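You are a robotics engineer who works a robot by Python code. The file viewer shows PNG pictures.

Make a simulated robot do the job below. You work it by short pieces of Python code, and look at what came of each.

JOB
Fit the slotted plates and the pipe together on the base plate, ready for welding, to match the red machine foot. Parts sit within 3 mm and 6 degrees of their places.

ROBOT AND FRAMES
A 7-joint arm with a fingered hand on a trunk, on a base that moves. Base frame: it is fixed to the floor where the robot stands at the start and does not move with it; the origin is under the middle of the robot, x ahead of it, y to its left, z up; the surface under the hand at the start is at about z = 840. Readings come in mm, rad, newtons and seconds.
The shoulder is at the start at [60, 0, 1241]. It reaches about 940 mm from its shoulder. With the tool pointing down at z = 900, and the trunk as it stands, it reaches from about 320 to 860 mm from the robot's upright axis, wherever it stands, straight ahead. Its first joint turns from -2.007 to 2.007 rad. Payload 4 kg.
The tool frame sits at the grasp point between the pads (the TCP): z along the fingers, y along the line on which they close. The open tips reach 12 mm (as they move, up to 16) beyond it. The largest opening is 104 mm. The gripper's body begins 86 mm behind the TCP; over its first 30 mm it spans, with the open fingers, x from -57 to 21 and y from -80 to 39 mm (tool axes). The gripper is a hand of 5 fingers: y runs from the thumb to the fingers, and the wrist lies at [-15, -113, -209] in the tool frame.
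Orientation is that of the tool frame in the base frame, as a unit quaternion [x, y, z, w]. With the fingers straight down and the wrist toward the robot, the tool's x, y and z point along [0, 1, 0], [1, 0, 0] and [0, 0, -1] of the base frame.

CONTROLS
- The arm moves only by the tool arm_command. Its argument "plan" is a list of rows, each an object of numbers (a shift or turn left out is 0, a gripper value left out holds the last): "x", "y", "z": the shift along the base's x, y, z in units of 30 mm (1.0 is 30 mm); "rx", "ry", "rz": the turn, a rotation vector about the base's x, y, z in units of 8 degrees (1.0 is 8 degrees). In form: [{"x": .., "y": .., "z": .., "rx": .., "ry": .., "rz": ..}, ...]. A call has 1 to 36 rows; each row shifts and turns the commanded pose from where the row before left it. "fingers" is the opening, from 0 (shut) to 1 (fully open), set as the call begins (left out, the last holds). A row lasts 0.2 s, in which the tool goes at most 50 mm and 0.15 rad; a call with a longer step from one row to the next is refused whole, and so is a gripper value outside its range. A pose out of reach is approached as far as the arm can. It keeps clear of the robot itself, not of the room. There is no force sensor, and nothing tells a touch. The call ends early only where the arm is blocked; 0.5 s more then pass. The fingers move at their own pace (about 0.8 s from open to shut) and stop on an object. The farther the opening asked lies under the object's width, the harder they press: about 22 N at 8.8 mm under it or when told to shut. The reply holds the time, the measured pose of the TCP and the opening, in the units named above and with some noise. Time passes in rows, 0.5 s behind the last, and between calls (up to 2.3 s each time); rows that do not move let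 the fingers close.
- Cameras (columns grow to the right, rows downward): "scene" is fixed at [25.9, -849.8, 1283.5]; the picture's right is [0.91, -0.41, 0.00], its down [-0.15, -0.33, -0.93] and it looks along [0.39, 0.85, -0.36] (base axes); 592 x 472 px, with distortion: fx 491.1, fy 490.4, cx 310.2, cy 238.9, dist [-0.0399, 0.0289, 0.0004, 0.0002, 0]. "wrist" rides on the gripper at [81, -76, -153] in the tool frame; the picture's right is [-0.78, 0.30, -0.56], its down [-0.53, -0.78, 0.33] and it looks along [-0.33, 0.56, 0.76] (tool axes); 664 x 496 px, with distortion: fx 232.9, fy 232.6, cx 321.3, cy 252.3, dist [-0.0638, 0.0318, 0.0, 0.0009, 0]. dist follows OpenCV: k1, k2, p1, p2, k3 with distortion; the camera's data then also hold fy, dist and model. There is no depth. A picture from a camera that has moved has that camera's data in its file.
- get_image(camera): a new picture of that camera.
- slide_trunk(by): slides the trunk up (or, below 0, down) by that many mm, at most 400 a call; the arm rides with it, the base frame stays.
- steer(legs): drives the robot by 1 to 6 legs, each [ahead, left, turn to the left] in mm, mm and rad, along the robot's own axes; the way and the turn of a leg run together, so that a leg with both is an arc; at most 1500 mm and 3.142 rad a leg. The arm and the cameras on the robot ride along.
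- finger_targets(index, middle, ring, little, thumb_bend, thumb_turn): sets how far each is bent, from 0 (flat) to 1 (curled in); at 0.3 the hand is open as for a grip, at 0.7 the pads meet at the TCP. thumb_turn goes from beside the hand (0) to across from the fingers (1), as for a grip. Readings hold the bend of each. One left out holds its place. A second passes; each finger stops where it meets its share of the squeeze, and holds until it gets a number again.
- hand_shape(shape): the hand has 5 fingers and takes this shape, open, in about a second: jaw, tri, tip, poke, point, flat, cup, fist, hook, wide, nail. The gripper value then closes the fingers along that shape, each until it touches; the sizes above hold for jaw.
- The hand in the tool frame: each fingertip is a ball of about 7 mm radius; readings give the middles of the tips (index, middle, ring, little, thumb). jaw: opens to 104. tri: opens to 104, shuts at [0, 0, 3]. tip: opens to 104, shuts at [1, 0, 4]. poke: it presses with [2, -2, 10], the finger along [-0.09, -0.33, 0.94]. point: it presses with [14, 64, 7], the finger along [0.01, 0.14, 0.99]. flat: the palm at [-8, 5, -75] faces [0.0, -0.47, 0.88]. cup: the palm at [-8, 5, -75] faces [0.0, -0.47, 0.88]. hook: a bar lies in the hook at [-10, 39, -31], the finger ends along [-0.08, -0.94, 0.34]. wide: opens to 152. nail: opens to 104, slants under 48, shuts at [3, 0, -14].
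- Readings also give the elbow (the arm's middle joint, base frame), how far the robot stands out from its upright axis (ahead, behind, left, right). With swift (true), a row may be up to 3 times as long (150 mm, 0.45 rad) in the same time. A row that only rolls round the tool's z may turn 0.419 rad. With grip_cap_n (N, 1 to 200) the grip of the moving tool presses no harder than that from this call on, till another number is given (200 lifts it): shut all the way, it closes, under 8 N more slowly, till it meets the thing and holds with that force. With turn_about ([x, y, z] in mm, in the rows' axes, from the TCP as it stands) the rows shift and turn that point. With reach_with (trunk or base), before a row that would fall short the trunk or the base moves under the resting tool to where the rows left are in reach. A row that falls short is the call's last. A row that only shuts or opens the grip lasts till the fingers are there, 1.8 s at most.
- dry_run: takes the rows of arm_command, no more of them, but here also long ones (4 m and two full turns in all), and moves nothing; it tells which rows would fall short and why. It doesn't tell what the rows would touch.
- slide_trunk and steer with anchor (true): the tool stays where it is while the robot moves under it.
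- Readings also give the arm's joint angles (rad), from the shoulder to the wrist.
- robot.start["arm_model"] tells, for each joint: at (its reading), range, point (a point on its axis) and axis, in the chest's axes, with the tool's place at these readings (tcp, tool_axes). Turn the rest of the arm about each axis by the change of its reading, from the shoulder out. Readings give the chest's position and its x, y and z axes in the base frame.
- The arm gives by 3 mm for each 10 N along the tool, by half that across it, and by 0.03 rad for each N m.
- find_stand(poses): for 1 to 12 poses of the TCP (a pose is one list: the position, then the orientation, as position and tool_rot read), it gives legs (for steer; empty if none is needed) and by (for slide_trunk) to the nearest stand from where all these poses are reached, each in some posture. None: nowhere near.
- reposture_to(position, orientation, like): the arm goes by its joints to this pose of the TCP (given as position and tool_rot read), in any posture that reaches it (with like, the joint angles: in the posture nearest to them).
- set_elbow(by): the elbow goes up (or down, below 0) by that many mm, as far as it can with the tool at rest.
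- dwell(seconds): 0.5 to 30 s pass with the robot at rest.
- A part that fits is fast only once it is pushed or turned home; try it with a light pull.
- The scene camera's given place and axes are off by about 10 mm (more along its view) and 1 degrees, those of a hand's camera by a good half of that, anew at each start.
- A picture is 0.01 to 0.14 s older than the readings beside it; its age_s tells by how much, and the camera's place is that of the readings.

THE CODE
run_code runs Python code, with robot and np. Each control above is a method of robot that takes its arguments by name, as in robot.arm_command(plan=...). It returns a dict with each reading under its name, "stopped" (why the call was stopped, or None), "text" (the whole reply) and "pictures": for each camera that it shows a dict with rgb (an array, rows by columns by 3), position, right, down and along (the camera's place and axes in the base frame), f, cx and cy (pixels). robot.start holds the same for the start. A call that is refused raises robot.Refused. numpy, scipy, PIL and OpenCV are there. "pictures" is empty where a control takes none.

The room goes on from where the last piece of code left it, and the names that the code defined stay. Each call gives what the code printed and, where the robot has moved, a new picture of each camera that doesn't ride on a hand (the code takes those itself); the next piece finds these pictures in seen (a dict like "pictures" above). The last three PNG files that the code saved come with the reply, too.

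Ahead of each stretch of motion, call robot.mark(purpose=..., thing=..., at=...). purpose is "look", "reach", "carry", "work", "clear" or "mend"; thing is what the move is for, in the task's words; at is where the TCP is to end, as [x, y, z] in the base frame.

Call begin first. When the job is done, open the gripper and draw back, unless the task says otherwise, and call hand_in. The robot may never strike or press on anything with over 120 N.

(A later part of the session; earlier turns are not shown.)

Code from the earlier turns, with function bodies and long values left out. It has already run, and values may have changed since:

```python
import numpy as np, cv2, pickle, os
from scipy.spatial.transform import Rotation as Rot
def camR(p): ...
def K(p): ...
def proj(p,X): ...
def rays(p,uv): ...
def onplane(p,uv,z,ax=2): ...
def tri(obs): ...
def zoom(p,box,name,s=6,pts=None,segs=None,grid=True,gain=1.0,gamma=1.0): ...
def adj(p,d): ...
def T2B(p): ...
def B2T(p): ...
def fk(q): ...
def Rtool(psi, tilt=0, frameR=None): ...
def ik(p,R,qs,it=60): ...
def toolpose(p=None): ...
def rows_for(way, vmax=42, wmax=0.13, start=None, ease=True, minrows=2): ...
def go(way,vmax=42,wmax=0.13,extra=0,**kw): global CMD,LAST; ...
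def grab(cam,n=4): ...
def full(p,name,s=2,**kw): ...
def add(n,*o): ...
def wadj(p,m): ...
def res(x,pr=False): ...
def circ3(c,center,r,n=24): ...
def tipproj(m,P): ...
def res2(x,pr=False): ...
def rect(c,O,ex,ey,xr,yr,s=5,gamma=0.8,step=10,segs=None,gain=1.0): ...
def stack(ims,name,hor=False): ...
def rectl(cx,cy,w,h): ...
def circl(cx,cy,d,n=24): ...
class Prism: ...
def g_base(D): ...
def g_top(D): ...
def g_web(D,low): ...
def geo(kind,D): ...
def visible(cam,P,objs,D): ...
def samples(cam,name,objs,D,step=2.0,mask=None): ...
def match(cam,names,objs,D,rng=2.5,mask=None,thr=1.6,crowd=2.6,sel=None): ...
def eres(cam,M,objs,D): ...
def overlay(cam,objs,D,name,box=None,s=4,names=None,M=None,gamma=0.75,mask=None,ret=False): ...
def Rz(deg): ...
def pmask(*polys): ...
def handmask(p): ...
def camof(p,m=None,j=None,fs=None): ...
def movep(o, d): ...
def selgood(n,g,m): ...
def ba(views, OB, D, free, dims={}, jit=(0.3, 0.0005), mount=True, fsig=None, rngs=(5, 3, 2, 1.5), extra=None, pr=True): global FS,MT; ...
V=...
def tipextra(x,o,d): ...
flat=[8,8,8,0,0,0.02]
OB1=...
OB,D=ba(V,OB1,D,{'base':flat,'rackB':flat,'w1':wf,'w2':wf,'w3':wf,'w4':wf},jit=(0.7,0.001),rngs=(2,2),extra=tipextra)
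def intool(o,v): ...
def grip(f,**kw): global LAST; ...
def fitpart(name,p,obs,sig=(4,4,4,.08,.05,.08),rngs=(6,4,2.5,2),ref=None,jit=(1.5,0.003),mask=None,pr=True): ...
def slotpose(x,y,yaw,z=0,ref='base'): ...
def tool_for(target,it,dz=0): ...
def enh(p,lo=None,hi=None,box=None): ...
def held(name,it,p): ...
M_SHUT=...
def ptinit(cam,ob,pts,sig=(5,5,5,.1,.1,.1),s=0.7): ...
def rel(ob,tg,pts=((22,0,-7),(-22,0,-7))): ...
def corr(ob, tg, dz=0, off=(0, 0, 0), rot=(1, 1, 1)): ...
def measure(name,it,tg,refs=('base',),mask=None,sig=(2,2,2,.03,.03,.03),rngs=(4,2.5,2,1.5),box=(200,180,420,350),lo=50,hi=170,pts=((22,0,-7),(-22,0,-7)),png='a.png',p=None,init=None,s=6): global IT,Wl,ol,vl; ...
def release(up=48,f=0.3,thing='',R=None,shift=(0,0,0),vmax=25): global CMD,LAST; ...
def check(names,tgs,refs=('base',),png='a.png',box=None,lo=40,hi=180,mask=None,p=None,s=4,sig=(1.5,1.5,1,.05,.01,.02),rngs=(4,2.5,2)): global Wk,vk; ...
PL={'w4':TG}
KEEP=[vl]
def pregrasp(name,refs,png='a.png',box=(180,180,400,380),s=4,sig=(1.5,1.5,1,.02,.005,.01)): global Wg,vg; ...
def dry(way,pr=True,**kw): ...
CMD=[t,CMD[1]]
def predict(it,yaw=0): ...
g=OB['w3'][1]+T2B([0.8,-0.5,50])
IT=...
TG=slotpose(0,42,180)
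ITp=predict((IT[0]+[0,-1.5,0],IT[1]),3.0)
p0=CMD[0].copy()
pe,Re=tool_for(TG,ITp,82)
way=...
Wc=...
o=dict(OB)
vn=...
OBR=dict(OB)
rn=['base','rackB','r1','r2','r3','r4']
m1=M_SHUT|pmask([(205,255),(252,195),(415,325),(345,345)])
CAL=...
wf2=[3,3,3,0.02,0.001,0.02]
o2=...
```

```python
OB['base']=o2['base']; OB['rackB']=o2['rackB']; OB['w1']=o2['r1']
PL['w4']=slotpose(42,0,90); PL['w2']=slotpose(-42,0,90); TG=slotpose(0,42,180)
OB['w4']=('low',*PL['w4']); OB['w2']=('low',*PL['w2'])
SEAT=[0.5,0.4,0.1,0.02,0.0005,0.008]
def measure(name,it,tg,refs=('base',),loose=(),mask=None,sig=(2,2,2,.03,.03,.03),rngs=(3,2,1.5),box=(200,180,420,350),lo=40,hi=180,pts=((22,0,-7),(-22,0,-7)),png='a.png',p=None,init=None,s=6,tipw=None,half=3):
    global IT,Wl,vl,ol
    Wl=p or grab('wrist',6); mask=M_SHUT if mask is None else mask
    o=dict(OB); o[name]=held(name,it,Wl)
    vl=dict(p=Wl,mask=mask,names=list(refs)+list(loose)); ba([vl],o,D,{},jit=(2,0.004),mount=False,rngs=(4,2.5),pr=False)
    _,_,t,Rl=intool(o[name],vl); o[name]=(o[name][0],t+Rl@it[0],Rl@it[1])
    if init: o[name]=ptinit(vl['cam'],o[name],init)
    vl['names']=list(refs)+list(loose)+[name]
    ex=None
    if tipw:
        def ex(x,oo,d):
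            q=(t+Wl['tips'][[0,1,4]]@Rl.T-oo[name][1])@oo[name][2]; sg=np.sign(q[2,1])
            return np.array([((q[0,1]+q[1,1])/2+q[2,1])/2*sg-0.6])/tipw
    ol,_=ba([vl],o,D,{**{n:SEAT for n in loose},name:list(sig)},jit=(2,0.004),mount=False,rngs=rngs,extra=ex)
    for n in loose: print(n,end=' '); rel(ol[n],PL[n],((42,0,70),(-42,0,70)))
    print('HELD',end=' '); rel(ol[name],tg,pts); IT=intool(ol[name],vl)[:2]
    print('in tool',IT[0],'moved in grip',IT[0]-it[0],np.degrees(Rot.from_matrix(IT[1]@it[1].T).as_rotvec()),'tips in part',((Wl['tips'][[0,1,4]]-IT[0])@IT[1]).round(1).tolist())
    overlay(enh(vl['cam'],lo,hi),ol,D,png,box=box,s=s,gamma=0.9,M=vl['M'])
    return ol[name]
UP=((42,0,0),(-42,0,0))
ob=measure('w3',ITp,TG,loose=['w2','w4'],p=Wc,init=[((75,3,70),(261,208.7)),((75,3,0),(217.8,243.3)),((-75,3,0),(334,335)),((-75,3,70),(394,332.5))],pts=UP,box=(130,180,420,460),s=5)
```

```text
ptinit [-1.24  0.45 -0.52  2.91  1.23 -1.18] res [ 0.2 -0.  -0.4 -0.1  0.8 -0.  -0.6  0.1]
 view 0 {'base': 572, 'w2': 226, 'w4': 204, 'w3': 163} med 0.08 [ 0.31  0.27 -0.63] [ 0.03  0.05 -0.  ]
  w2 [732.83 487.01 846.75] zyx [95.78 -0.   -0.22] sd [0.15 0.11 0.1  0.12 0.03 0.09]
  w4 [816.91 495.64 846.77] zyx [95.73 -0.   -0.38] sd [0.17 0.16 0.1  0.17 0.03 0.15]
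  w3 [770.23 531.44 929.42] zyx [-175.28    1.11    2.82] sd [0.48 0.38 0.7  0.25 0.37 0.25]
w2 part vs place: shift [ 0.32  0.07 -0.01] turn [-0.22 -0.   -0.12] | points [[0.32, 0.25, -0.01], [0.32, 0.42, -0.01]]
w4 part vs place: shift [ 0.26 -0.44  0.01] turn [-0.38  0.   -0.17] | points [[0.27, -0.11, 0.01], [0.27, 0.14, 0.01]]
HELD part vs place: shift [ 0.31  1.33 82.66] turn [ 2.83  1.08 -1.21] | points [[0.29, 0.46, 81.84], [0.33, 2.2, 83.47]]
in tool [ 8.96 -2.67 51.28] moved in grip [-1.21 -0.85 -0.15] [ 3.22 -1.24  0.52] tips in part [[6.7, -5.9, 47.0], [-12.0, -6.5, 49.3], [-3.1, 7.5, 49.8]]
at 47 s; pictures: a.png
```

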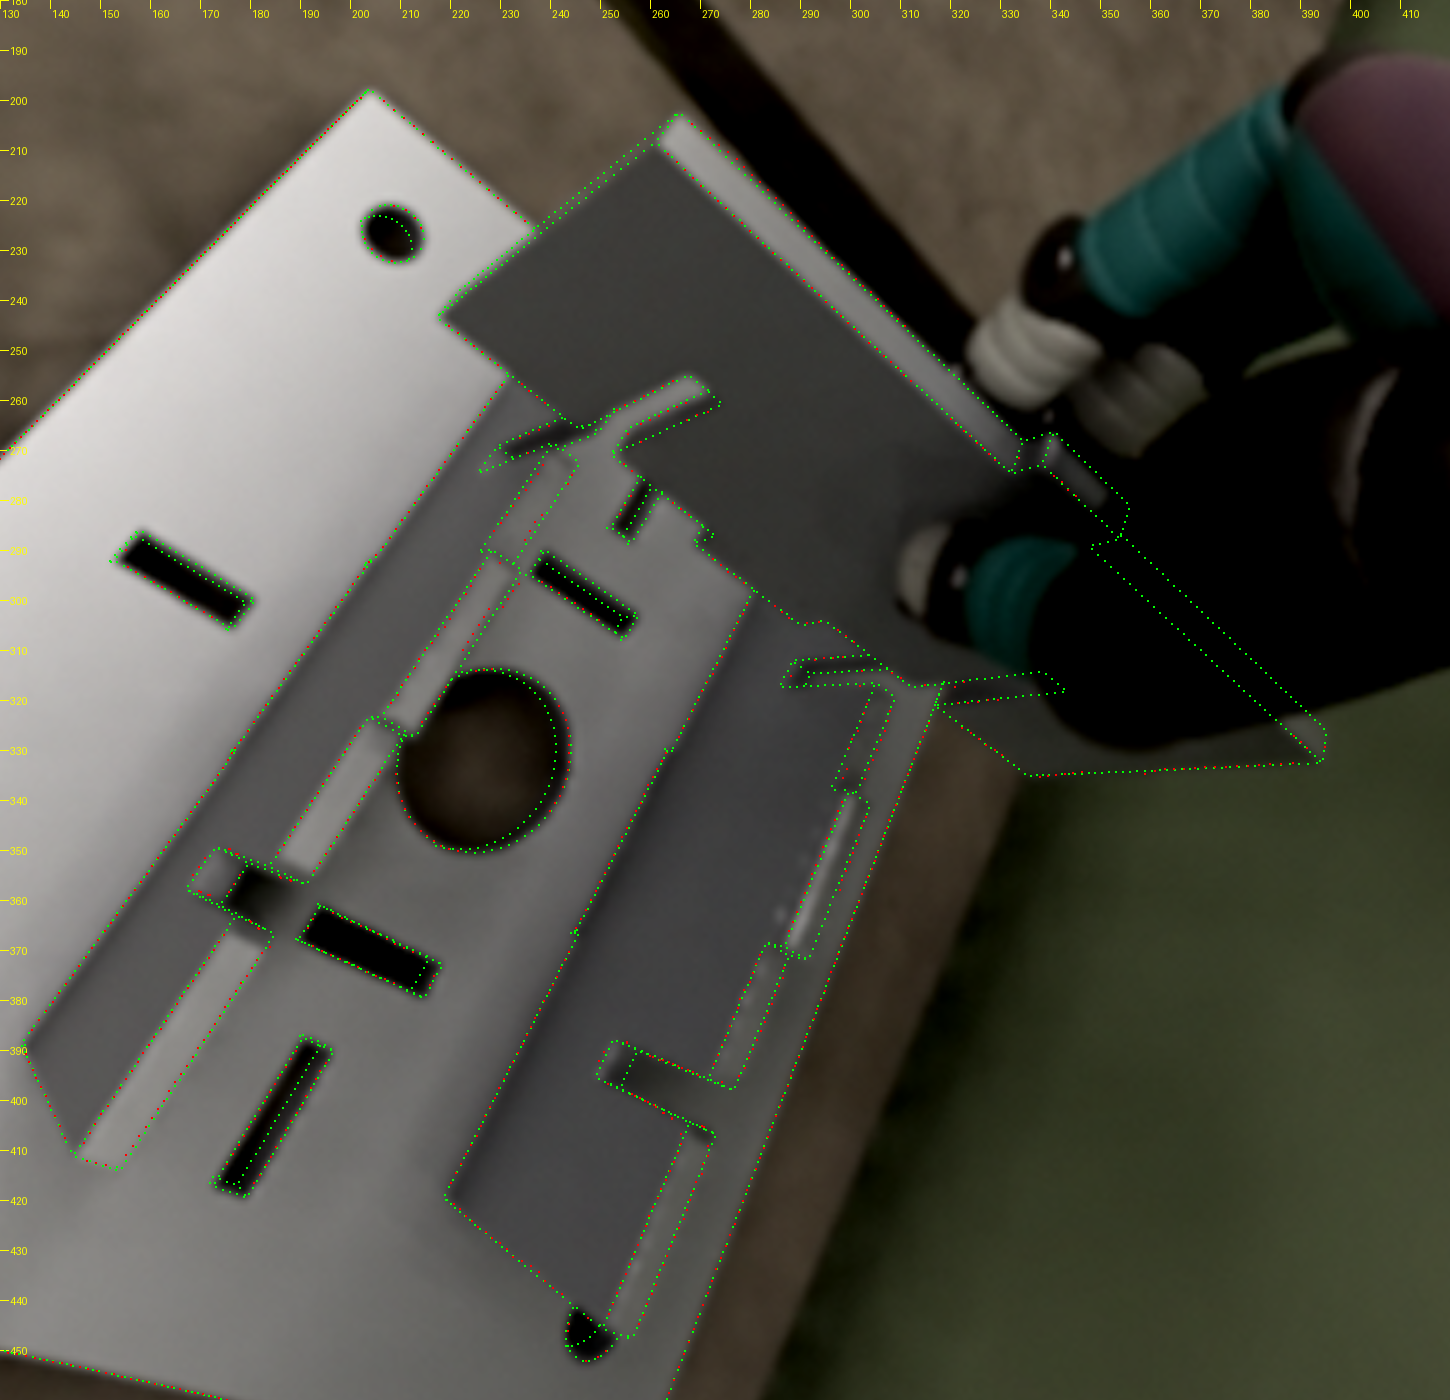

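```python
OB['w2'],OB['w4']=ol['w2'],ol['w4']; off=(0.15,-0.3,0)
r=go([corr(ob,TG,72,off)],vmax=4,wmax=0.02)
ob=measure('w3',IT,TG,loose=['w2','w4'],pts=UP,box=(180,180,420,380),s=6)
```

```text
rows 5 stopped None | err [-1.22  0.61  0.87] [-0.22  0.22 -0.22] | at [770.42 534.52 971.16] grip 1.1 q [-0.016, 1.248, 0.405, 0.915, 0.375, 0.714, -1.632]
 view 0 {'base': 592, 'w2': 222, 'w4': 200, 'w3': 158} med 0.09 [ 0.94 -0.31 -1.05] [ 0.05 -0.   -0.06]
  w2 [732.83 487.   846.75] zyx [95.79 -0.   -0.16] sd [0.14 0.1  0.1  0.11 0.03 0.08]
  w4 [817.   495.68 846.77] zyx [95.72 -0.   -0.36] sd [0.17 0.15 0.1  0.15 0.03 0.13]
  w3 [771.29 533.47 917.81] zyx [-173.03   -0.02    0.68] sd [0.43 0.33 0.62 0.21 0.34 0.22]
w2 part vs place: shift [ 0.32  0.08 -0.02] turn [-0.16 -0.   -0.11] | points [[0.32, 0.19, -0.02], [0.32, 0.36, -0.02]]
w4 part vs place: shift [ 0.3  -0.54  0.01] turn [-0.36 -0.   -0.18] | points [[0.3, -0.23, 0.01], [0.3, 0.03, 0.01]]
HELD part vs place: shift [-0.96 -0.59 71.05] turn [ 0.68 -0.01  1.07] | points [[-0.96, 0.19, 71.06], [-0.95, -1.37, 71.04]]
in tool [ 8.47 -2.92 51.62] moved in grip [-0.49 -0.25  0.34] [ 0.17  0.2  -1.24] tips in part [[7.2, -5.9, 47.3], [-11.5, -6.2, 49.7], [-2.3, 7.7, 50.0]]
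at 49 s; pictures: scene, a.png
```

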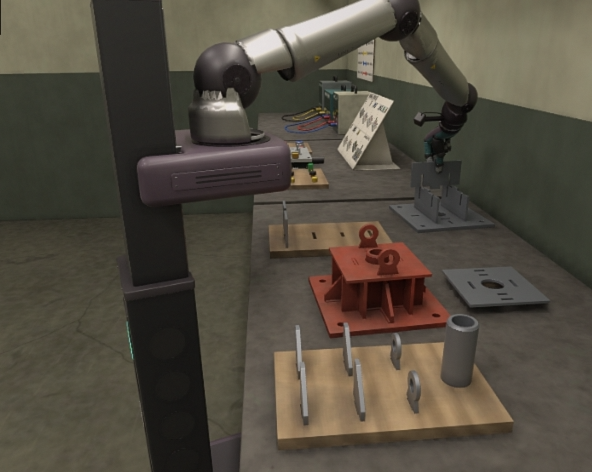

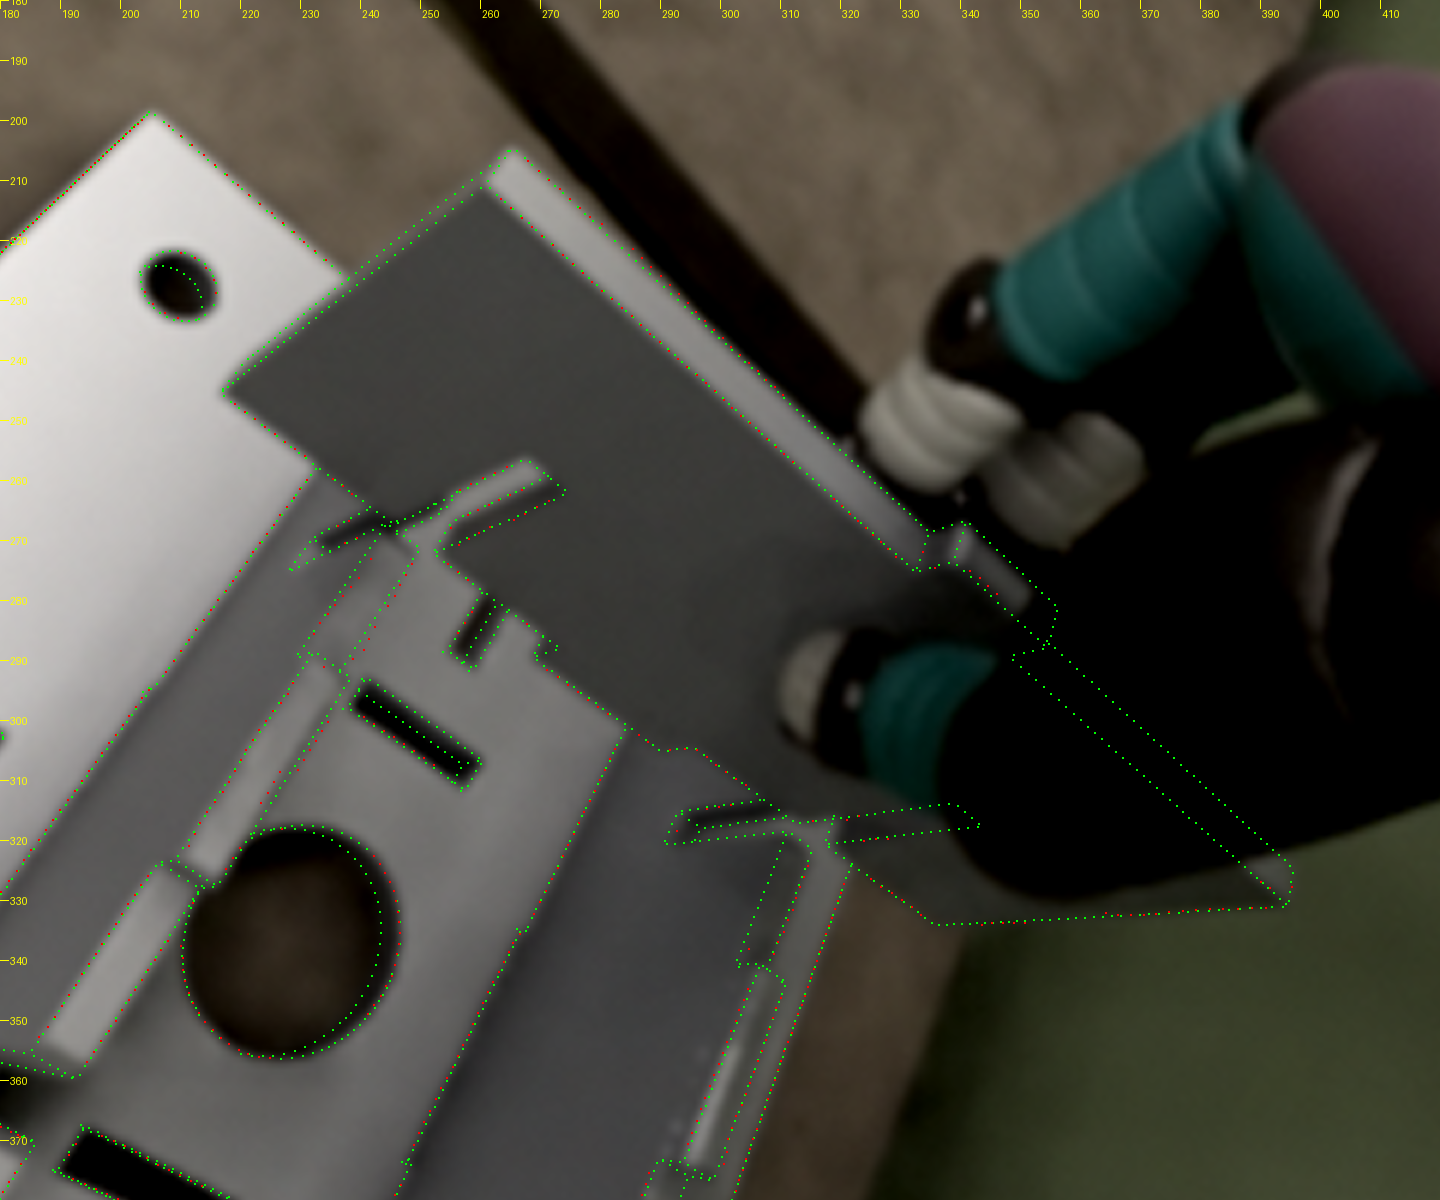

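```python
robot.mark(purpose='work',thing='slotted plate (first upper web) into the cross slots',at=corr(ob,TG,0)[0].round().tolist())
off=(0.2,-0.3,0)
r=go([corr(ob,TG,71,off),corr(ob,TG,64,off),corr(ob,TG,42,off)],vmax=4,wmax=0.02)
ob=measure('w3',IT,TG,loose=['w2','w4'],pts=UP,box=(180,180,420,380),s=6)
```

```text
rows 10 stopped None | err [-0.85  0.67  0.01] [-0.1   0.15 -0.11] | at [769.73 533.53 941.25] grip 1.1 q [-0.002, 1.299, 0.428, 0.92, 0.384, 0.661, -1.669]
 view 0 {'base': 510, 'w2': 252, 'w4': 158, 'w3': 138} med 0.09 [ 0.77 -0.71  0.7 ] [ 0.08 -0.07 -0.05]
  w2 [732.84 486.96 846.74] zyx [95.85 -0.   -0.29] sd [0.13 0.1  0.1  0.12 0.03 0.08]
  w4 [816.93 495.66 846.77] zyx [95.81  0.   -0.45] sd [0.16 0.18 0.1  0.16 0.03 0.15]
  w3 [770.67 532.99 889.56] zyx [-173.58    0.08   -0.14] sd [0.7  0.39 0.78 0.25 0.33 0.22]
w2 part vs place: shift [ 0.28  0.07 -0.02] turn [-0.29 -0.   -0.06] | points [[0.28, 0.38, -0.02], [0.28, 0.46, -0.02]]
w4 part vs place: shift [ 0.28 -0.47  0.01] turn [-0.45  0.   -0.09] | points [[0.29, 0.01, 0.01], [0.29, 0.14, 0.01]]
HELD part vs place: shift [-0.29 -0.17 42.8 ] turn [-0.14  0.08  0.52] | points [[-0.29, 0.21, 42.74], [-0.29, -0.55, 42.86]]
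in tool [ 8.46 -2.88 51.87] moved in grip [-0.01  0.04  0.25] [-0.08  0.1  -0.4 ] tips in part [[7.3, -5.9, 47.6], [-11.4, -6.0, 49.9], [-2.1, 7.7, 50.2]]
at 51 s; pictures: scene, a.png
```

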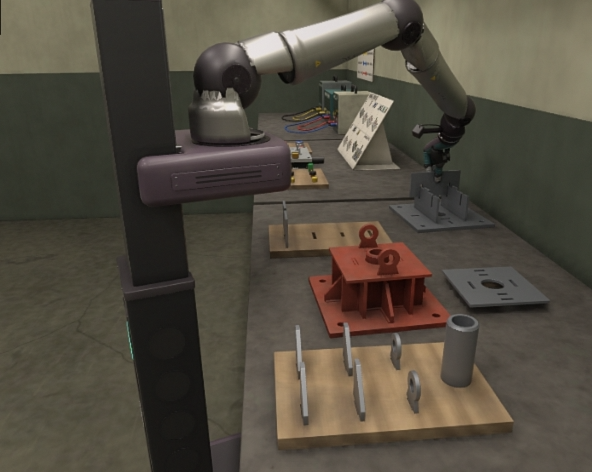

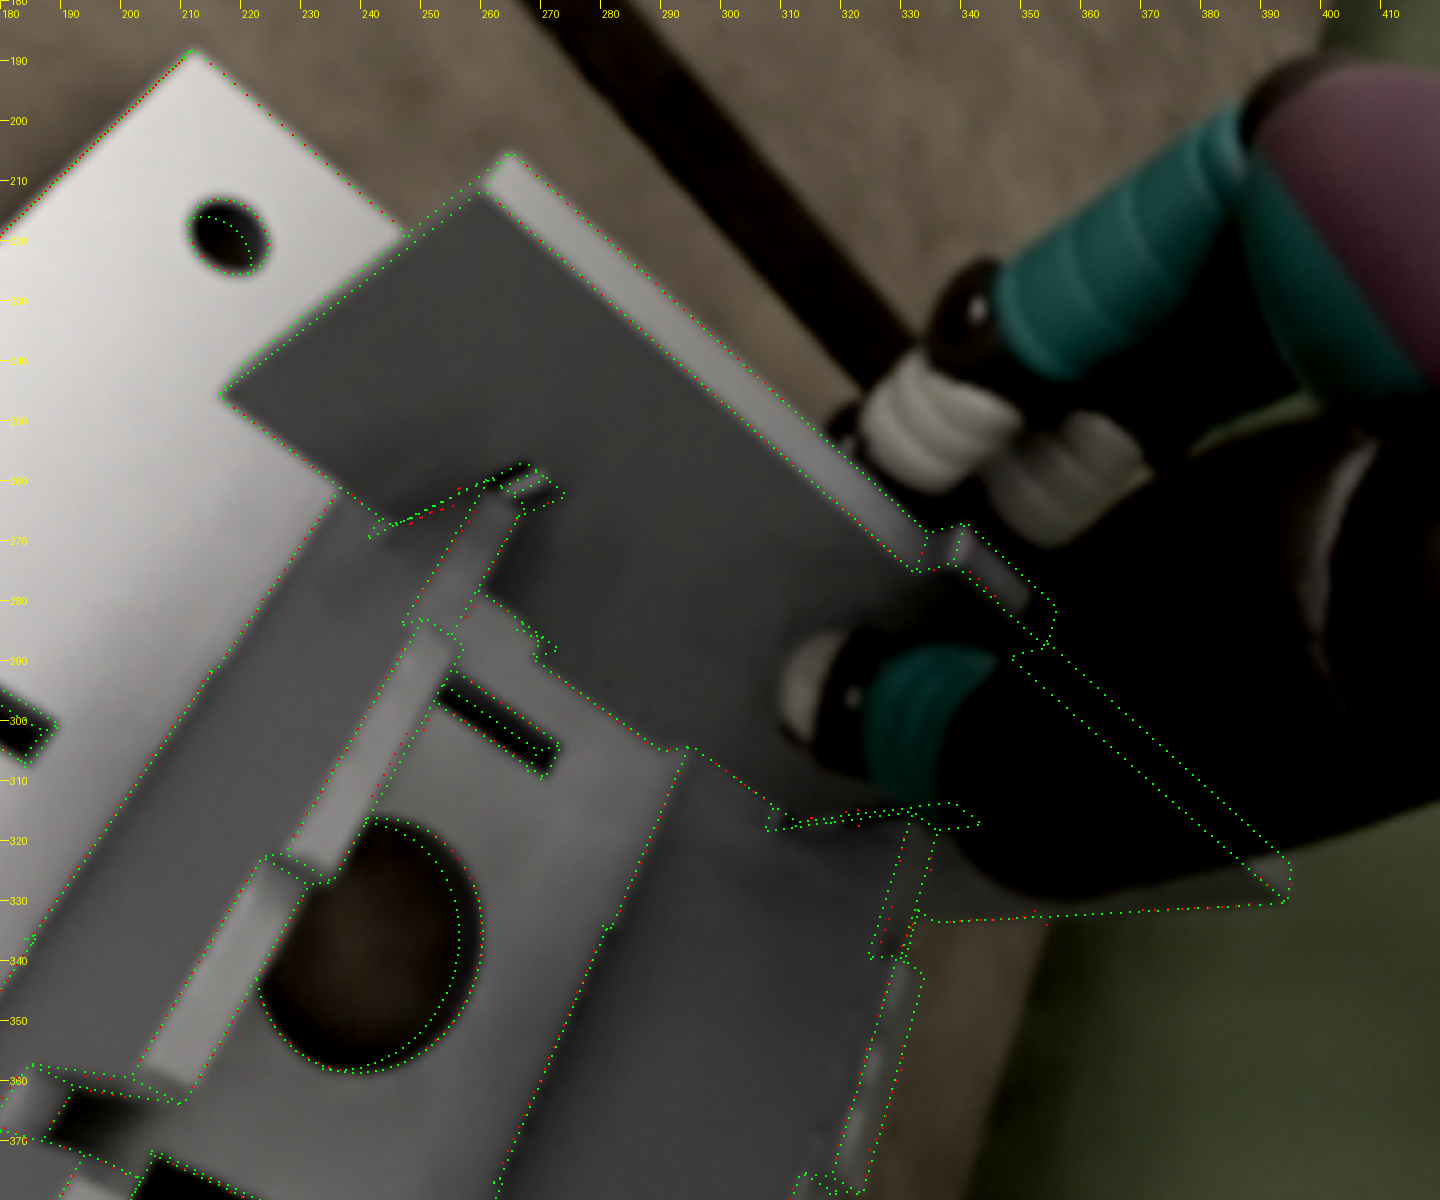

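```python
off=(0.1,-0.2,0)
r=go([corr(ob,TG,36,off),corr(ob,TG,-0.5,off)],vmax=5,wmax=0.02)
ob=measure('w3',IT,TG,loose=['w2','w4'],pts=UP,box=(180,180,420,400),s=6)
```

```text
rows 11 stopped None | err [-1.48  1.07  1.23] [ 0.04  0.06 -0.14] | at [768.76 534.07 899.17] grip 1.4 q [-0.005, 1.391, 0.44, 0.874, 0.38, 0.625, -1.702]
 view 0 {'base': 554, 'w2': 372, 'w4': 201, 'w3': 77} med 0.10 [ 0.86 -1.01  0.15] [ 0.05 -0.17 -0.02]
  w2 [732.98 486.85 846.74] zyx [95.85  0.   -0.37] sd [0.1  0.09 0.09 0.13 0.03 0.06]
  w4 [817.04 495.72 846.79] zyx [95.97  0.   -0.34] sd [0.15 0.22 0.1  0.16 0.03 0.18]
  w3 [770.66 532.84 847.35] zyx [-173.71   -0.29    0.13] sd [1.19 0.59 1.16 0.39 0.52 0.39]
w2 part vs place: shift [ 0.15 -0.06 -0.02] turn [-0.37  0.   -0.05] | points [[0.15, 0.36, -0.02], [0.15, 0.43, -0.02]]
w4 part vs place: shift [ 0.33 -0.58  0.03] turn [-0.34  0.    0.07] | points [[0.34, -0.12, 0.03], [0.34, -0.22, 0.03]]
HELD part vs place: shift [-0.26 -0.02  0.59] turn [ 0.13 -0.29  0.39] | points [[-0.27, 0.26, 0.8], [-0.26, -0.31, 0.37]]
in tool [ 7.89 -3.27 51.61] moved in grip [-0.57 -0.39 -0.26] [ 0.13  0.52 -0.39] tips in part [[6.3, -6.2, 48.9], [-9.4, -6.0, 50.2], [-2.6, 8.2, 50.5]]
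at 54 s; pictures: scene, a.png
```

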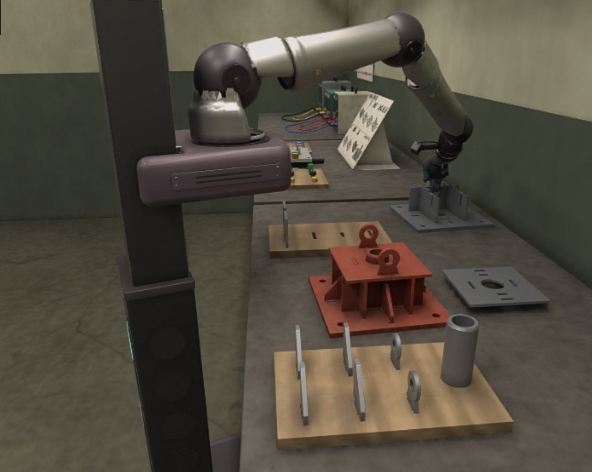

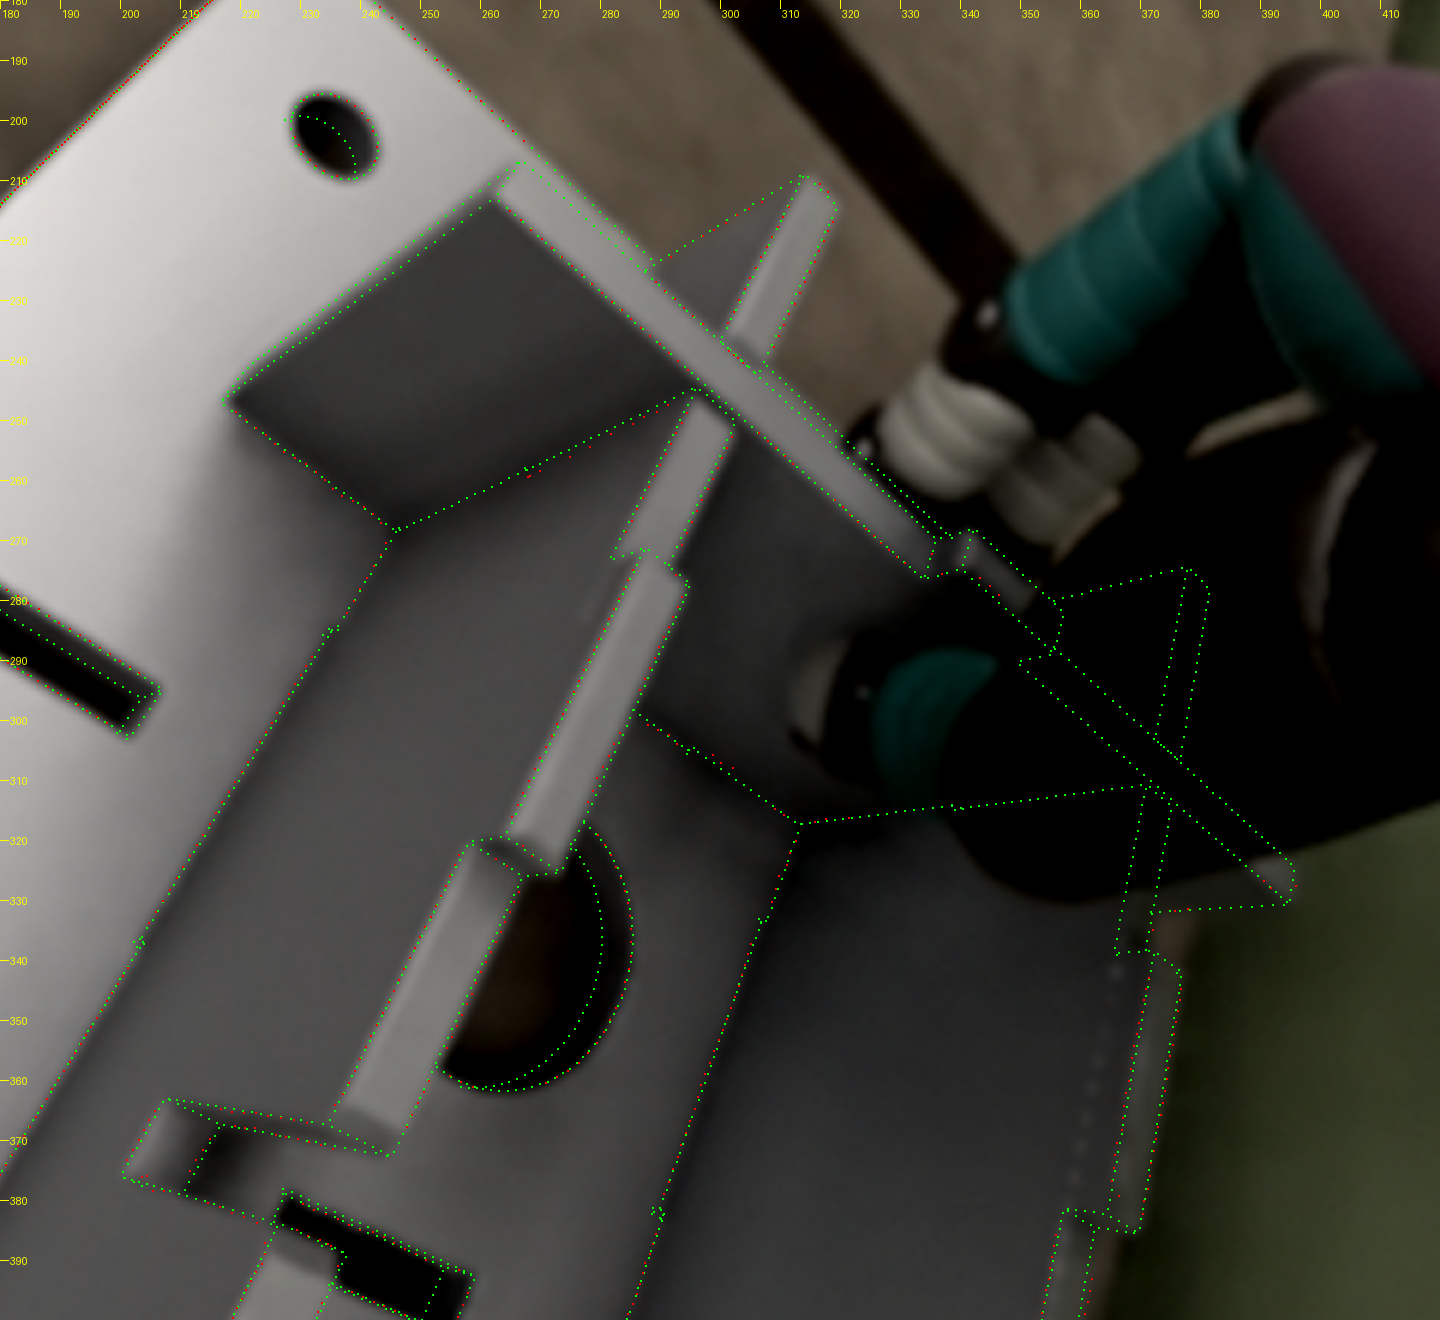

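```python
PL['w3']=TG; OB['w3']=('up',*TG); OB['w2'],OB['w4']=ol['w2'],ol['w4']
release(54,0.32,'slotted plate (first upper web)')
o=check(['w2','w3','w4'],[PL[n] for n in ('w2','w3','w4')],box=(100,150,420,496),s=3,png='b.png')
g=OB['w1'][1]+T2B([-1,0,50])
wayA=[(T2B([700,500,975]),Rtool(105,-10)),(g+T2B([45,15,62]),Rtool(175,-10)),(g+[0,0,40],Rtool(180,-10)),(g,Rtool(180,-10))]
wayB=[(T2B([700,500,975]),Rtool(85,-12)),(g+T2B([45,15,62]),Rtool(5,-25)),(g+[0,0,40],Rtool(0,-25)),(g,Rtool(0,-25))]
dry(wayA);dry(wayB)
```

```text
released None 33.8 [-1.   -0.79  1.88]
 view 0 {'base': 596, 'w2': 254, 'w3': 98, 'w4': 180} med 0.09 [ 0.21 -0.38  0.18] [-0.01 -0.05 -0.03]
  w2 [733.26 486.89 845.77] zyx [95.71  0.04 -0.16] sd [0.17 0.13 0.47 0.12 0.21 0.08]
  w3 [770.13 532.65 846.47] zyx [-174.11    0.02    0.28] sd [0.99 0.45 0.92 0.26 0.54 0.35]
  w4 [817.07 495.67 846.38] zyx [95.8   0.08 -0.31] sd [0.29 0.39 0.66 0.23 0.29 0.24]
w2 part vs place: shift [ 0.16 -0.34 -1.  ] turn [-0.16  0.04 -0.19] | points [[0.21, -0.15, -1.0]]
w3 part vs place: shift [ 0.28  0.11 -0.3 ] turn [ 0.28  0.02 -0.01] | points [[0.31, -0.23, -0.3]]
w4 part vs place: shift [ 0.28 -0.61 -0.38] turn [-0.31  0.08 -0.1 ] | points [[0.38, -0.22, -0.38]]
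16 every row is in reach
17 every row is in reach
at 56 s; pictures: scene, b.png
```

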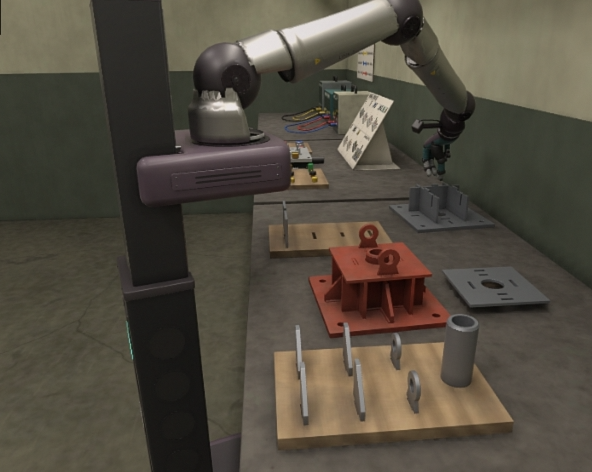

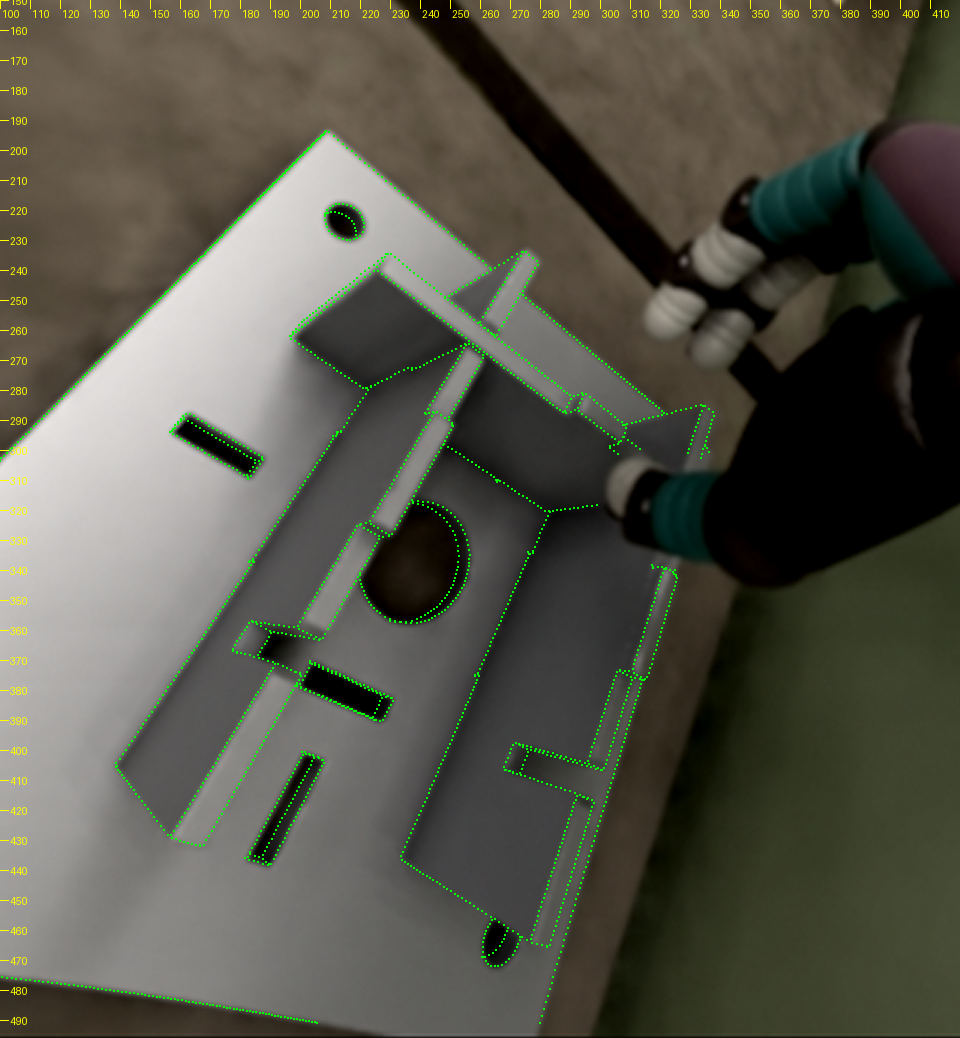

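```python
k,p,R=OB['w1']; OB['w1']=(k,np.r_[p[:2],855.4],Rz(270.1))
robot.mark(purpose='reach',thing='slotted plate (second upper web)',at=g.round().tolist())
r=go(wayA); IT=pregrasp('w1',['rackB'],box=(60,100,420,450),s=3)
```

```text
rows 16 stopped None | err [-1.7   2.2   3.82] [ 0.09  0.29 -0.23] | at [330.86 336.61 910.34] grip 33.8 q [0.133, 1.03, 0.62, 2.175, -0.028, 0.489, -2.498]
 view 0 {'rackB': 189, 'w1': 152} med 0.05 [ 0.98 -0.89 -0.51] [-0.06  0.05 -0.04]
  w1 [334.3  334.56 855.28] zyx [-90.18   0.07  -0.2 ] sd [0.36 0.49 0.76 0.23 0.23 0.22]
in tool [10.55 -2.85 53.48] [[0.985, -0.002, -0.173], [-0.002, -1.0, 0.003], [-0.173, -0.002, -0.985]]
at 60 s; pictures: scene, a.png
```

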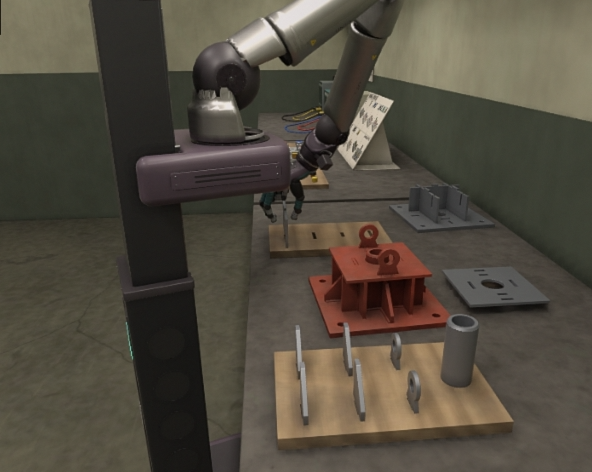

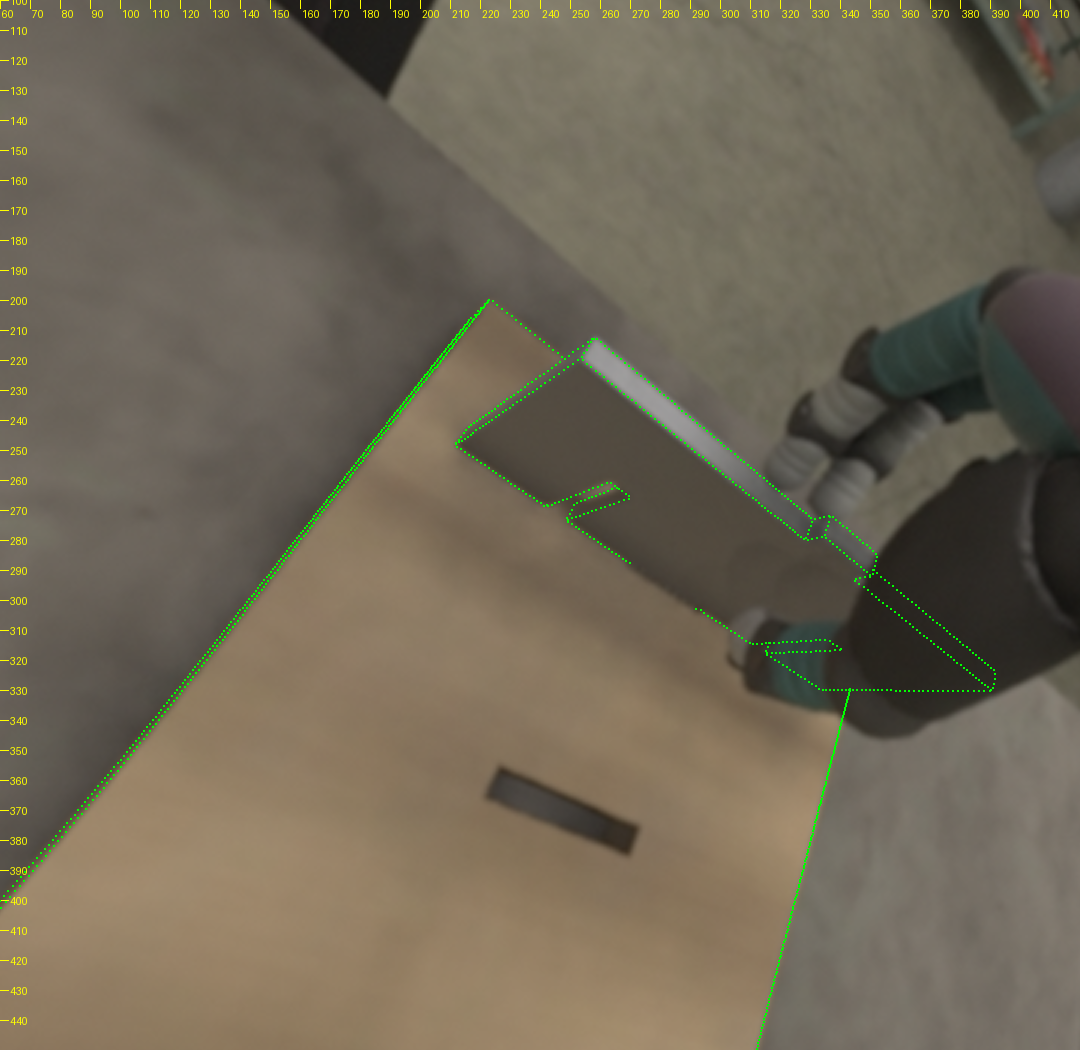

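```python
TG=slotpose(0,-42,180)
ITp=(np.array([10,-2.8,53.5]),Rot.from_euler('xz',[2.5,2.0],degrees=True).as_matrix()@IT[1])
p0=CMD[0].copy(); pe,Re=tool_for(TG,ITp,81)
way=[(p0+[0,0,18],Rtool(180,-10)),(p0+T2B([20,5,50]),Rtool(177,-10)),(p0+T2B([220,55,92]),Rtool(135,-10)),(pe+T2B([-30,-6,20]),Rtool(100,-10)),(pe,Re)]
if dry(way,vmax=32):
    r=grip(0)
    robot.mark(purpose='carry',thing='slotted plate (second upper web)',at=tool_for(TG,ITp,0)[0].round().tolist())
    r=go(way,vmax=32); print(r['fingertips'])
    ob=measure('w1',ITp,TG,loose=['w2','w4','w3'],pts=UP,box=(160,150,420,380),s=6,rngs=(6,4,3,2,1.5),sig=(3,3,3,.05,.04,.05))
```

```text
18 every row is in reach
grip 0.7 [[9.7, 5.7, 3.8], [-10.7, 4.5, 4.0], [-24.8, -7.3, -61.4], [-35.5, -6.9, -67.4], [0.4, -9.7, 1.8]] [0.7, 0.71, 0.99, 1.0, 0.67, 1.0] stopped None at [330.9 336.9 910.1] t 61.9
rows 18 stopped None | err [-1.15  2.11 -0.2 ] [-0.1   0.1  -0.26] | at [778.3  452.06 982.05] grip 1.7 q [0.176, 1.143, 0.466, 1.134, 0.372, 0.66, -1.737]
[[5.4, 5.9, 3.6], [-12.6, 3.8, 3.6], [-24.8, -4.9, -65.2], [-37.0, -4.9, -70.6], [-0.6, -10.4, 2.1]]
 view 0 {'base': 340, 'w2': 94, 'w4': 51, 'w3': 95, 'w1': 131} med 0.08 [ 0.37 -1.67 -0.11] [0.05 0.05 0.05]
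  w2 [732.99 486.75 846.74] zyx [95.76  0.   -0.28] sd [0.28 0.19 0.1  0.22 0.03 0.14]
  w4 [816.93 495.66 846.79] zyx [95.85  0.   -0.19] sd [0.36 0.29 0.1  0.36 0.03 0.33]
  w3 [770.55 532.78 846.76] zyx [-174.09    0.      0.01] sd [0.22 0.36 0.1  0.33 0.03 0.29]
  w1 [779.61 449.28 927.65] zyx [-177.14    1.4     0.05] sd [0.74 0.64 1.19 0.36 0.6  0.46]
w2 part vs place: shift [ 0.05 -0.06 -0.02] turn [-0.28  0.   -0.14] | points [[0.05, 0.18, -0.02], [0.05, 0.39, -0.02]]
w4 part vs place: shift [ 0.29 -0.47  0.02] turn [-0.19  0.   -0.05] | points [[0.29, -0.28, 0.02], [0.29, -0.2, 0.02]]
w3 part vs place: shift [-0.15  0.02  0.  ] turn [0.01 0.   0.01] | points [[-0.15, 0.02, 0.0], [-0.15, 0.01, 0.0]]
HELD part vs place: shift [-0.58  0.01 80.89] turn [ 0.08  1.4  -3.04] | points [[-0.65, -2.22, 79.86], [-0.5, 2.24, 81.91]]
in tool [ 8.37 -3.53 53.56] moved in grip [-1.63 -0.73  0.06] [ 0.58 -1.66  2.71] tips in part [[5.1, -6.9, 50.2], [-12.8, -6.3, 52.8], [-2.1, 8.9, 51.9]]
at 66 s; pictures: scene, a.png
```

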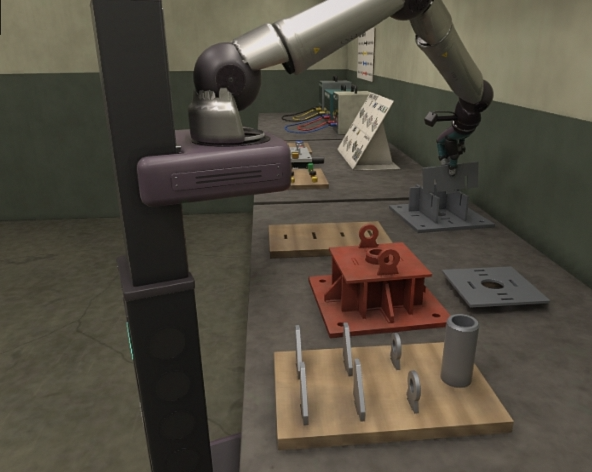

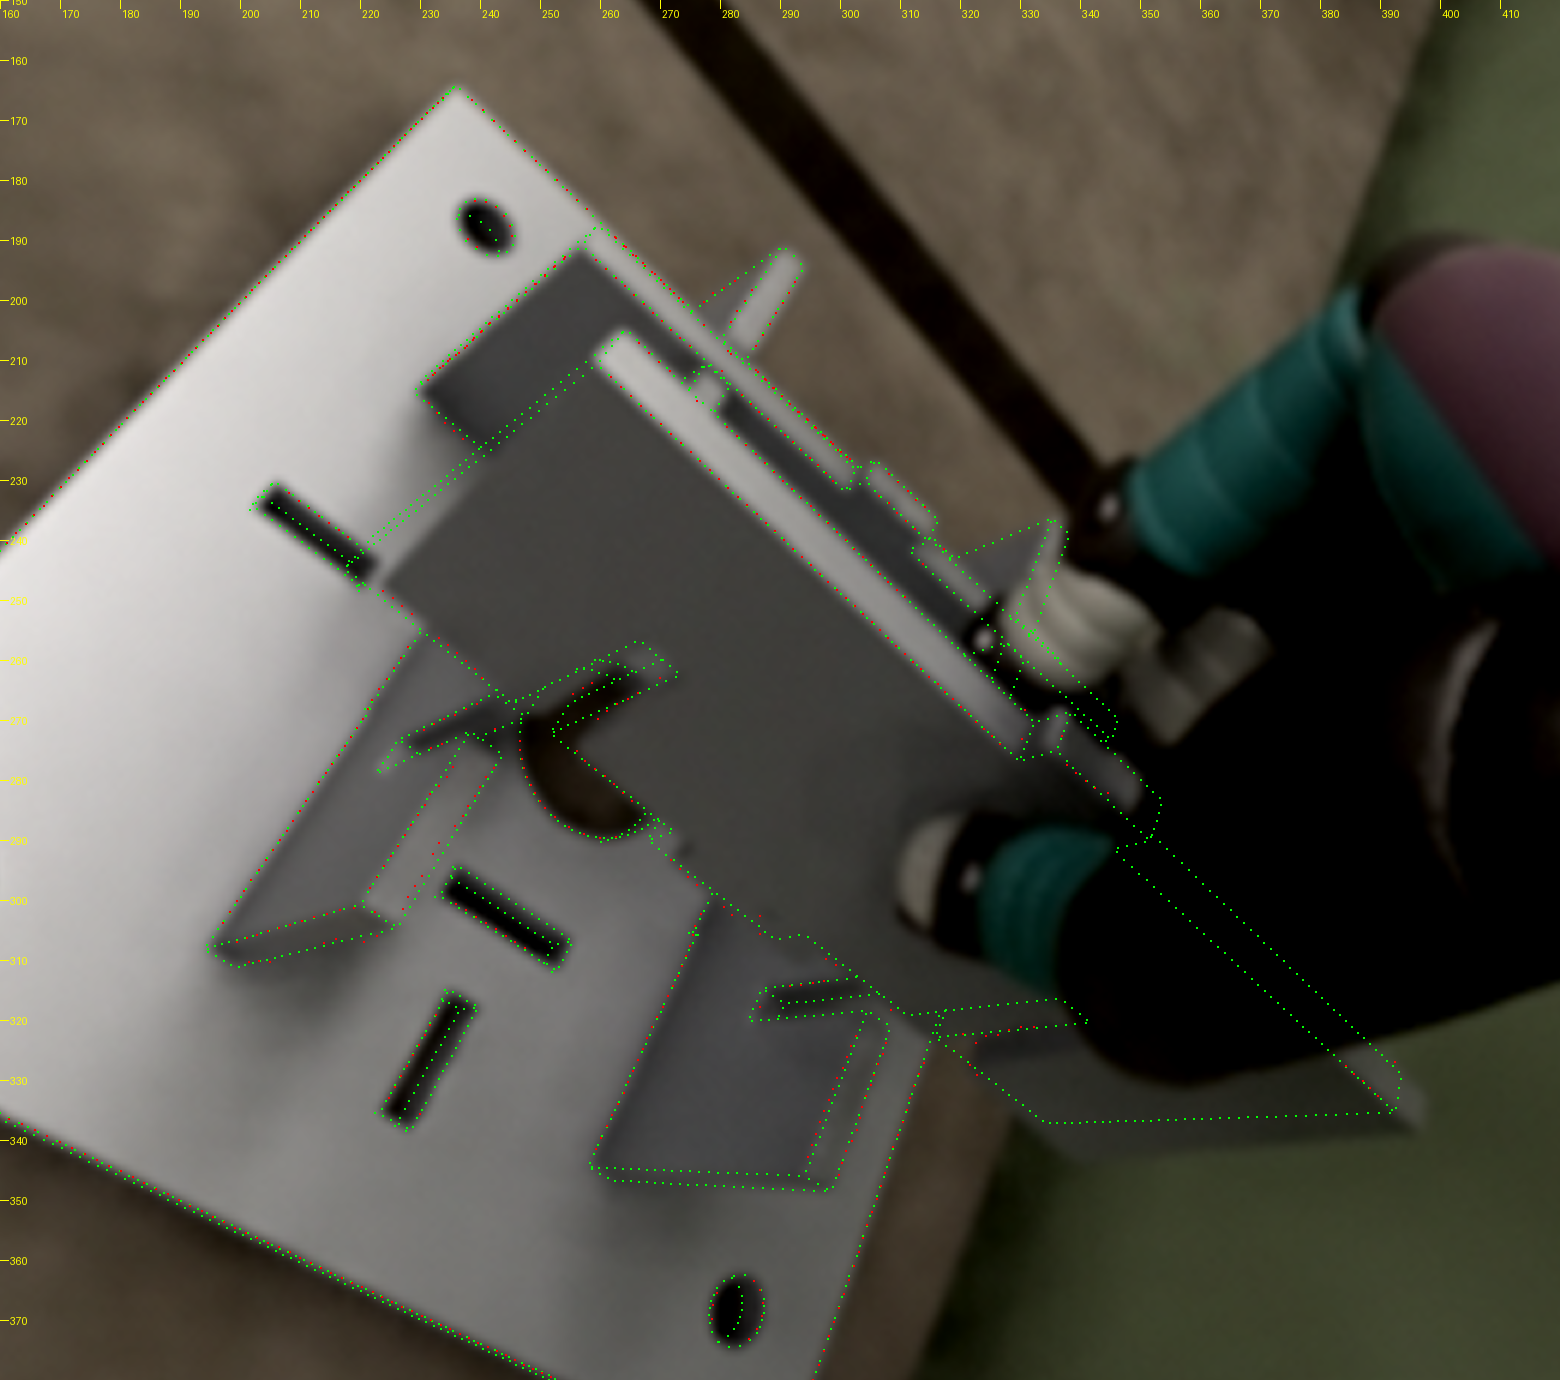

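```python
ob=measure('w1',ITp,TG,loose=['w2','w4','w3'],pts=UP,box=(160,150,420,380),s=6,p=Wl,init=[((75,3,70),(259.3,209.5)),((75,3,0),(223,247)),((-75,3,0),(339,343.5)),((-75,3,70),(396.5,338.5))])
```

```text
ptinit [-6.55  1.04 -0.22  0.93  5.57 -6.26] res [ 0.1 -0.1 -0.1  0.1  0.  -0.2 -0.   0.2]
 view 0 {'base': 344, 'w2': 95, 'w4': 51, 'w3': 96, 'w1': 204} med 0.08 [ 0.38 -1.67 -0.09] [0.04 0.05 0.05]
  w2 [733.   486.75 846.74] zyx [95.75  0.   -0.27] sd [0.28 0.19 0.1  0.21 0.03 0.14]
  w4 [816.93 495.67 846.79] zyx [95.85  0.   -0.19] sd [0.37 0.3  0.1  0.36 0.03 0.33]
  w3 [770.55 532.77 846.76] zyx [-174.08    0.      0.02] sd [0.22 0.36 0.1  0.33 0.03 0.29]
  w1 [784.71 449.17 927.03] zyx [179.36   5.77   0.67] sd [0.24 0.28 0.5  0.23 0.27 0.21]
w2 part vs place: shift [ 0.05 -0.07 -0.02] turn [-0.27  0.   -0.15] | points [[0.05, 0.16, -0.02], [0.05, 0.37, -0.02]]
w4 part vs place: shift [ 0.29 -0.47  0.02] turn [-0.19  0.   -0.05] | points [[0.29, -0.28, 0.02], [0.29, -0.21, 0.02]]
w3 part vs place: shift [-0.15  0.04 -0.  ] turn [0.02 0.   0.02] | points [[-0.15, 0.02, -0.0], [-0.15, -0.01, 0.0]]
HELD part vs place: shift [-5.65  0.65 80.27] turn [ 0.99  5.72 -6.57] | points [[-6.13, -4.11, 76.05], [-5.16, 5.41, 84.49]]
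in tool [ 3.52 -4.38 55.01] moved in grip [-6.48 -1.58  1.51] [ 2.22 -6.08  5.83] tips in part [[6.7, -6.0, 51.7], [-11.4, -6.5, 52.9], [-1.5, 9.3, 52.6]]
at 66 s; pictures: a.png
```

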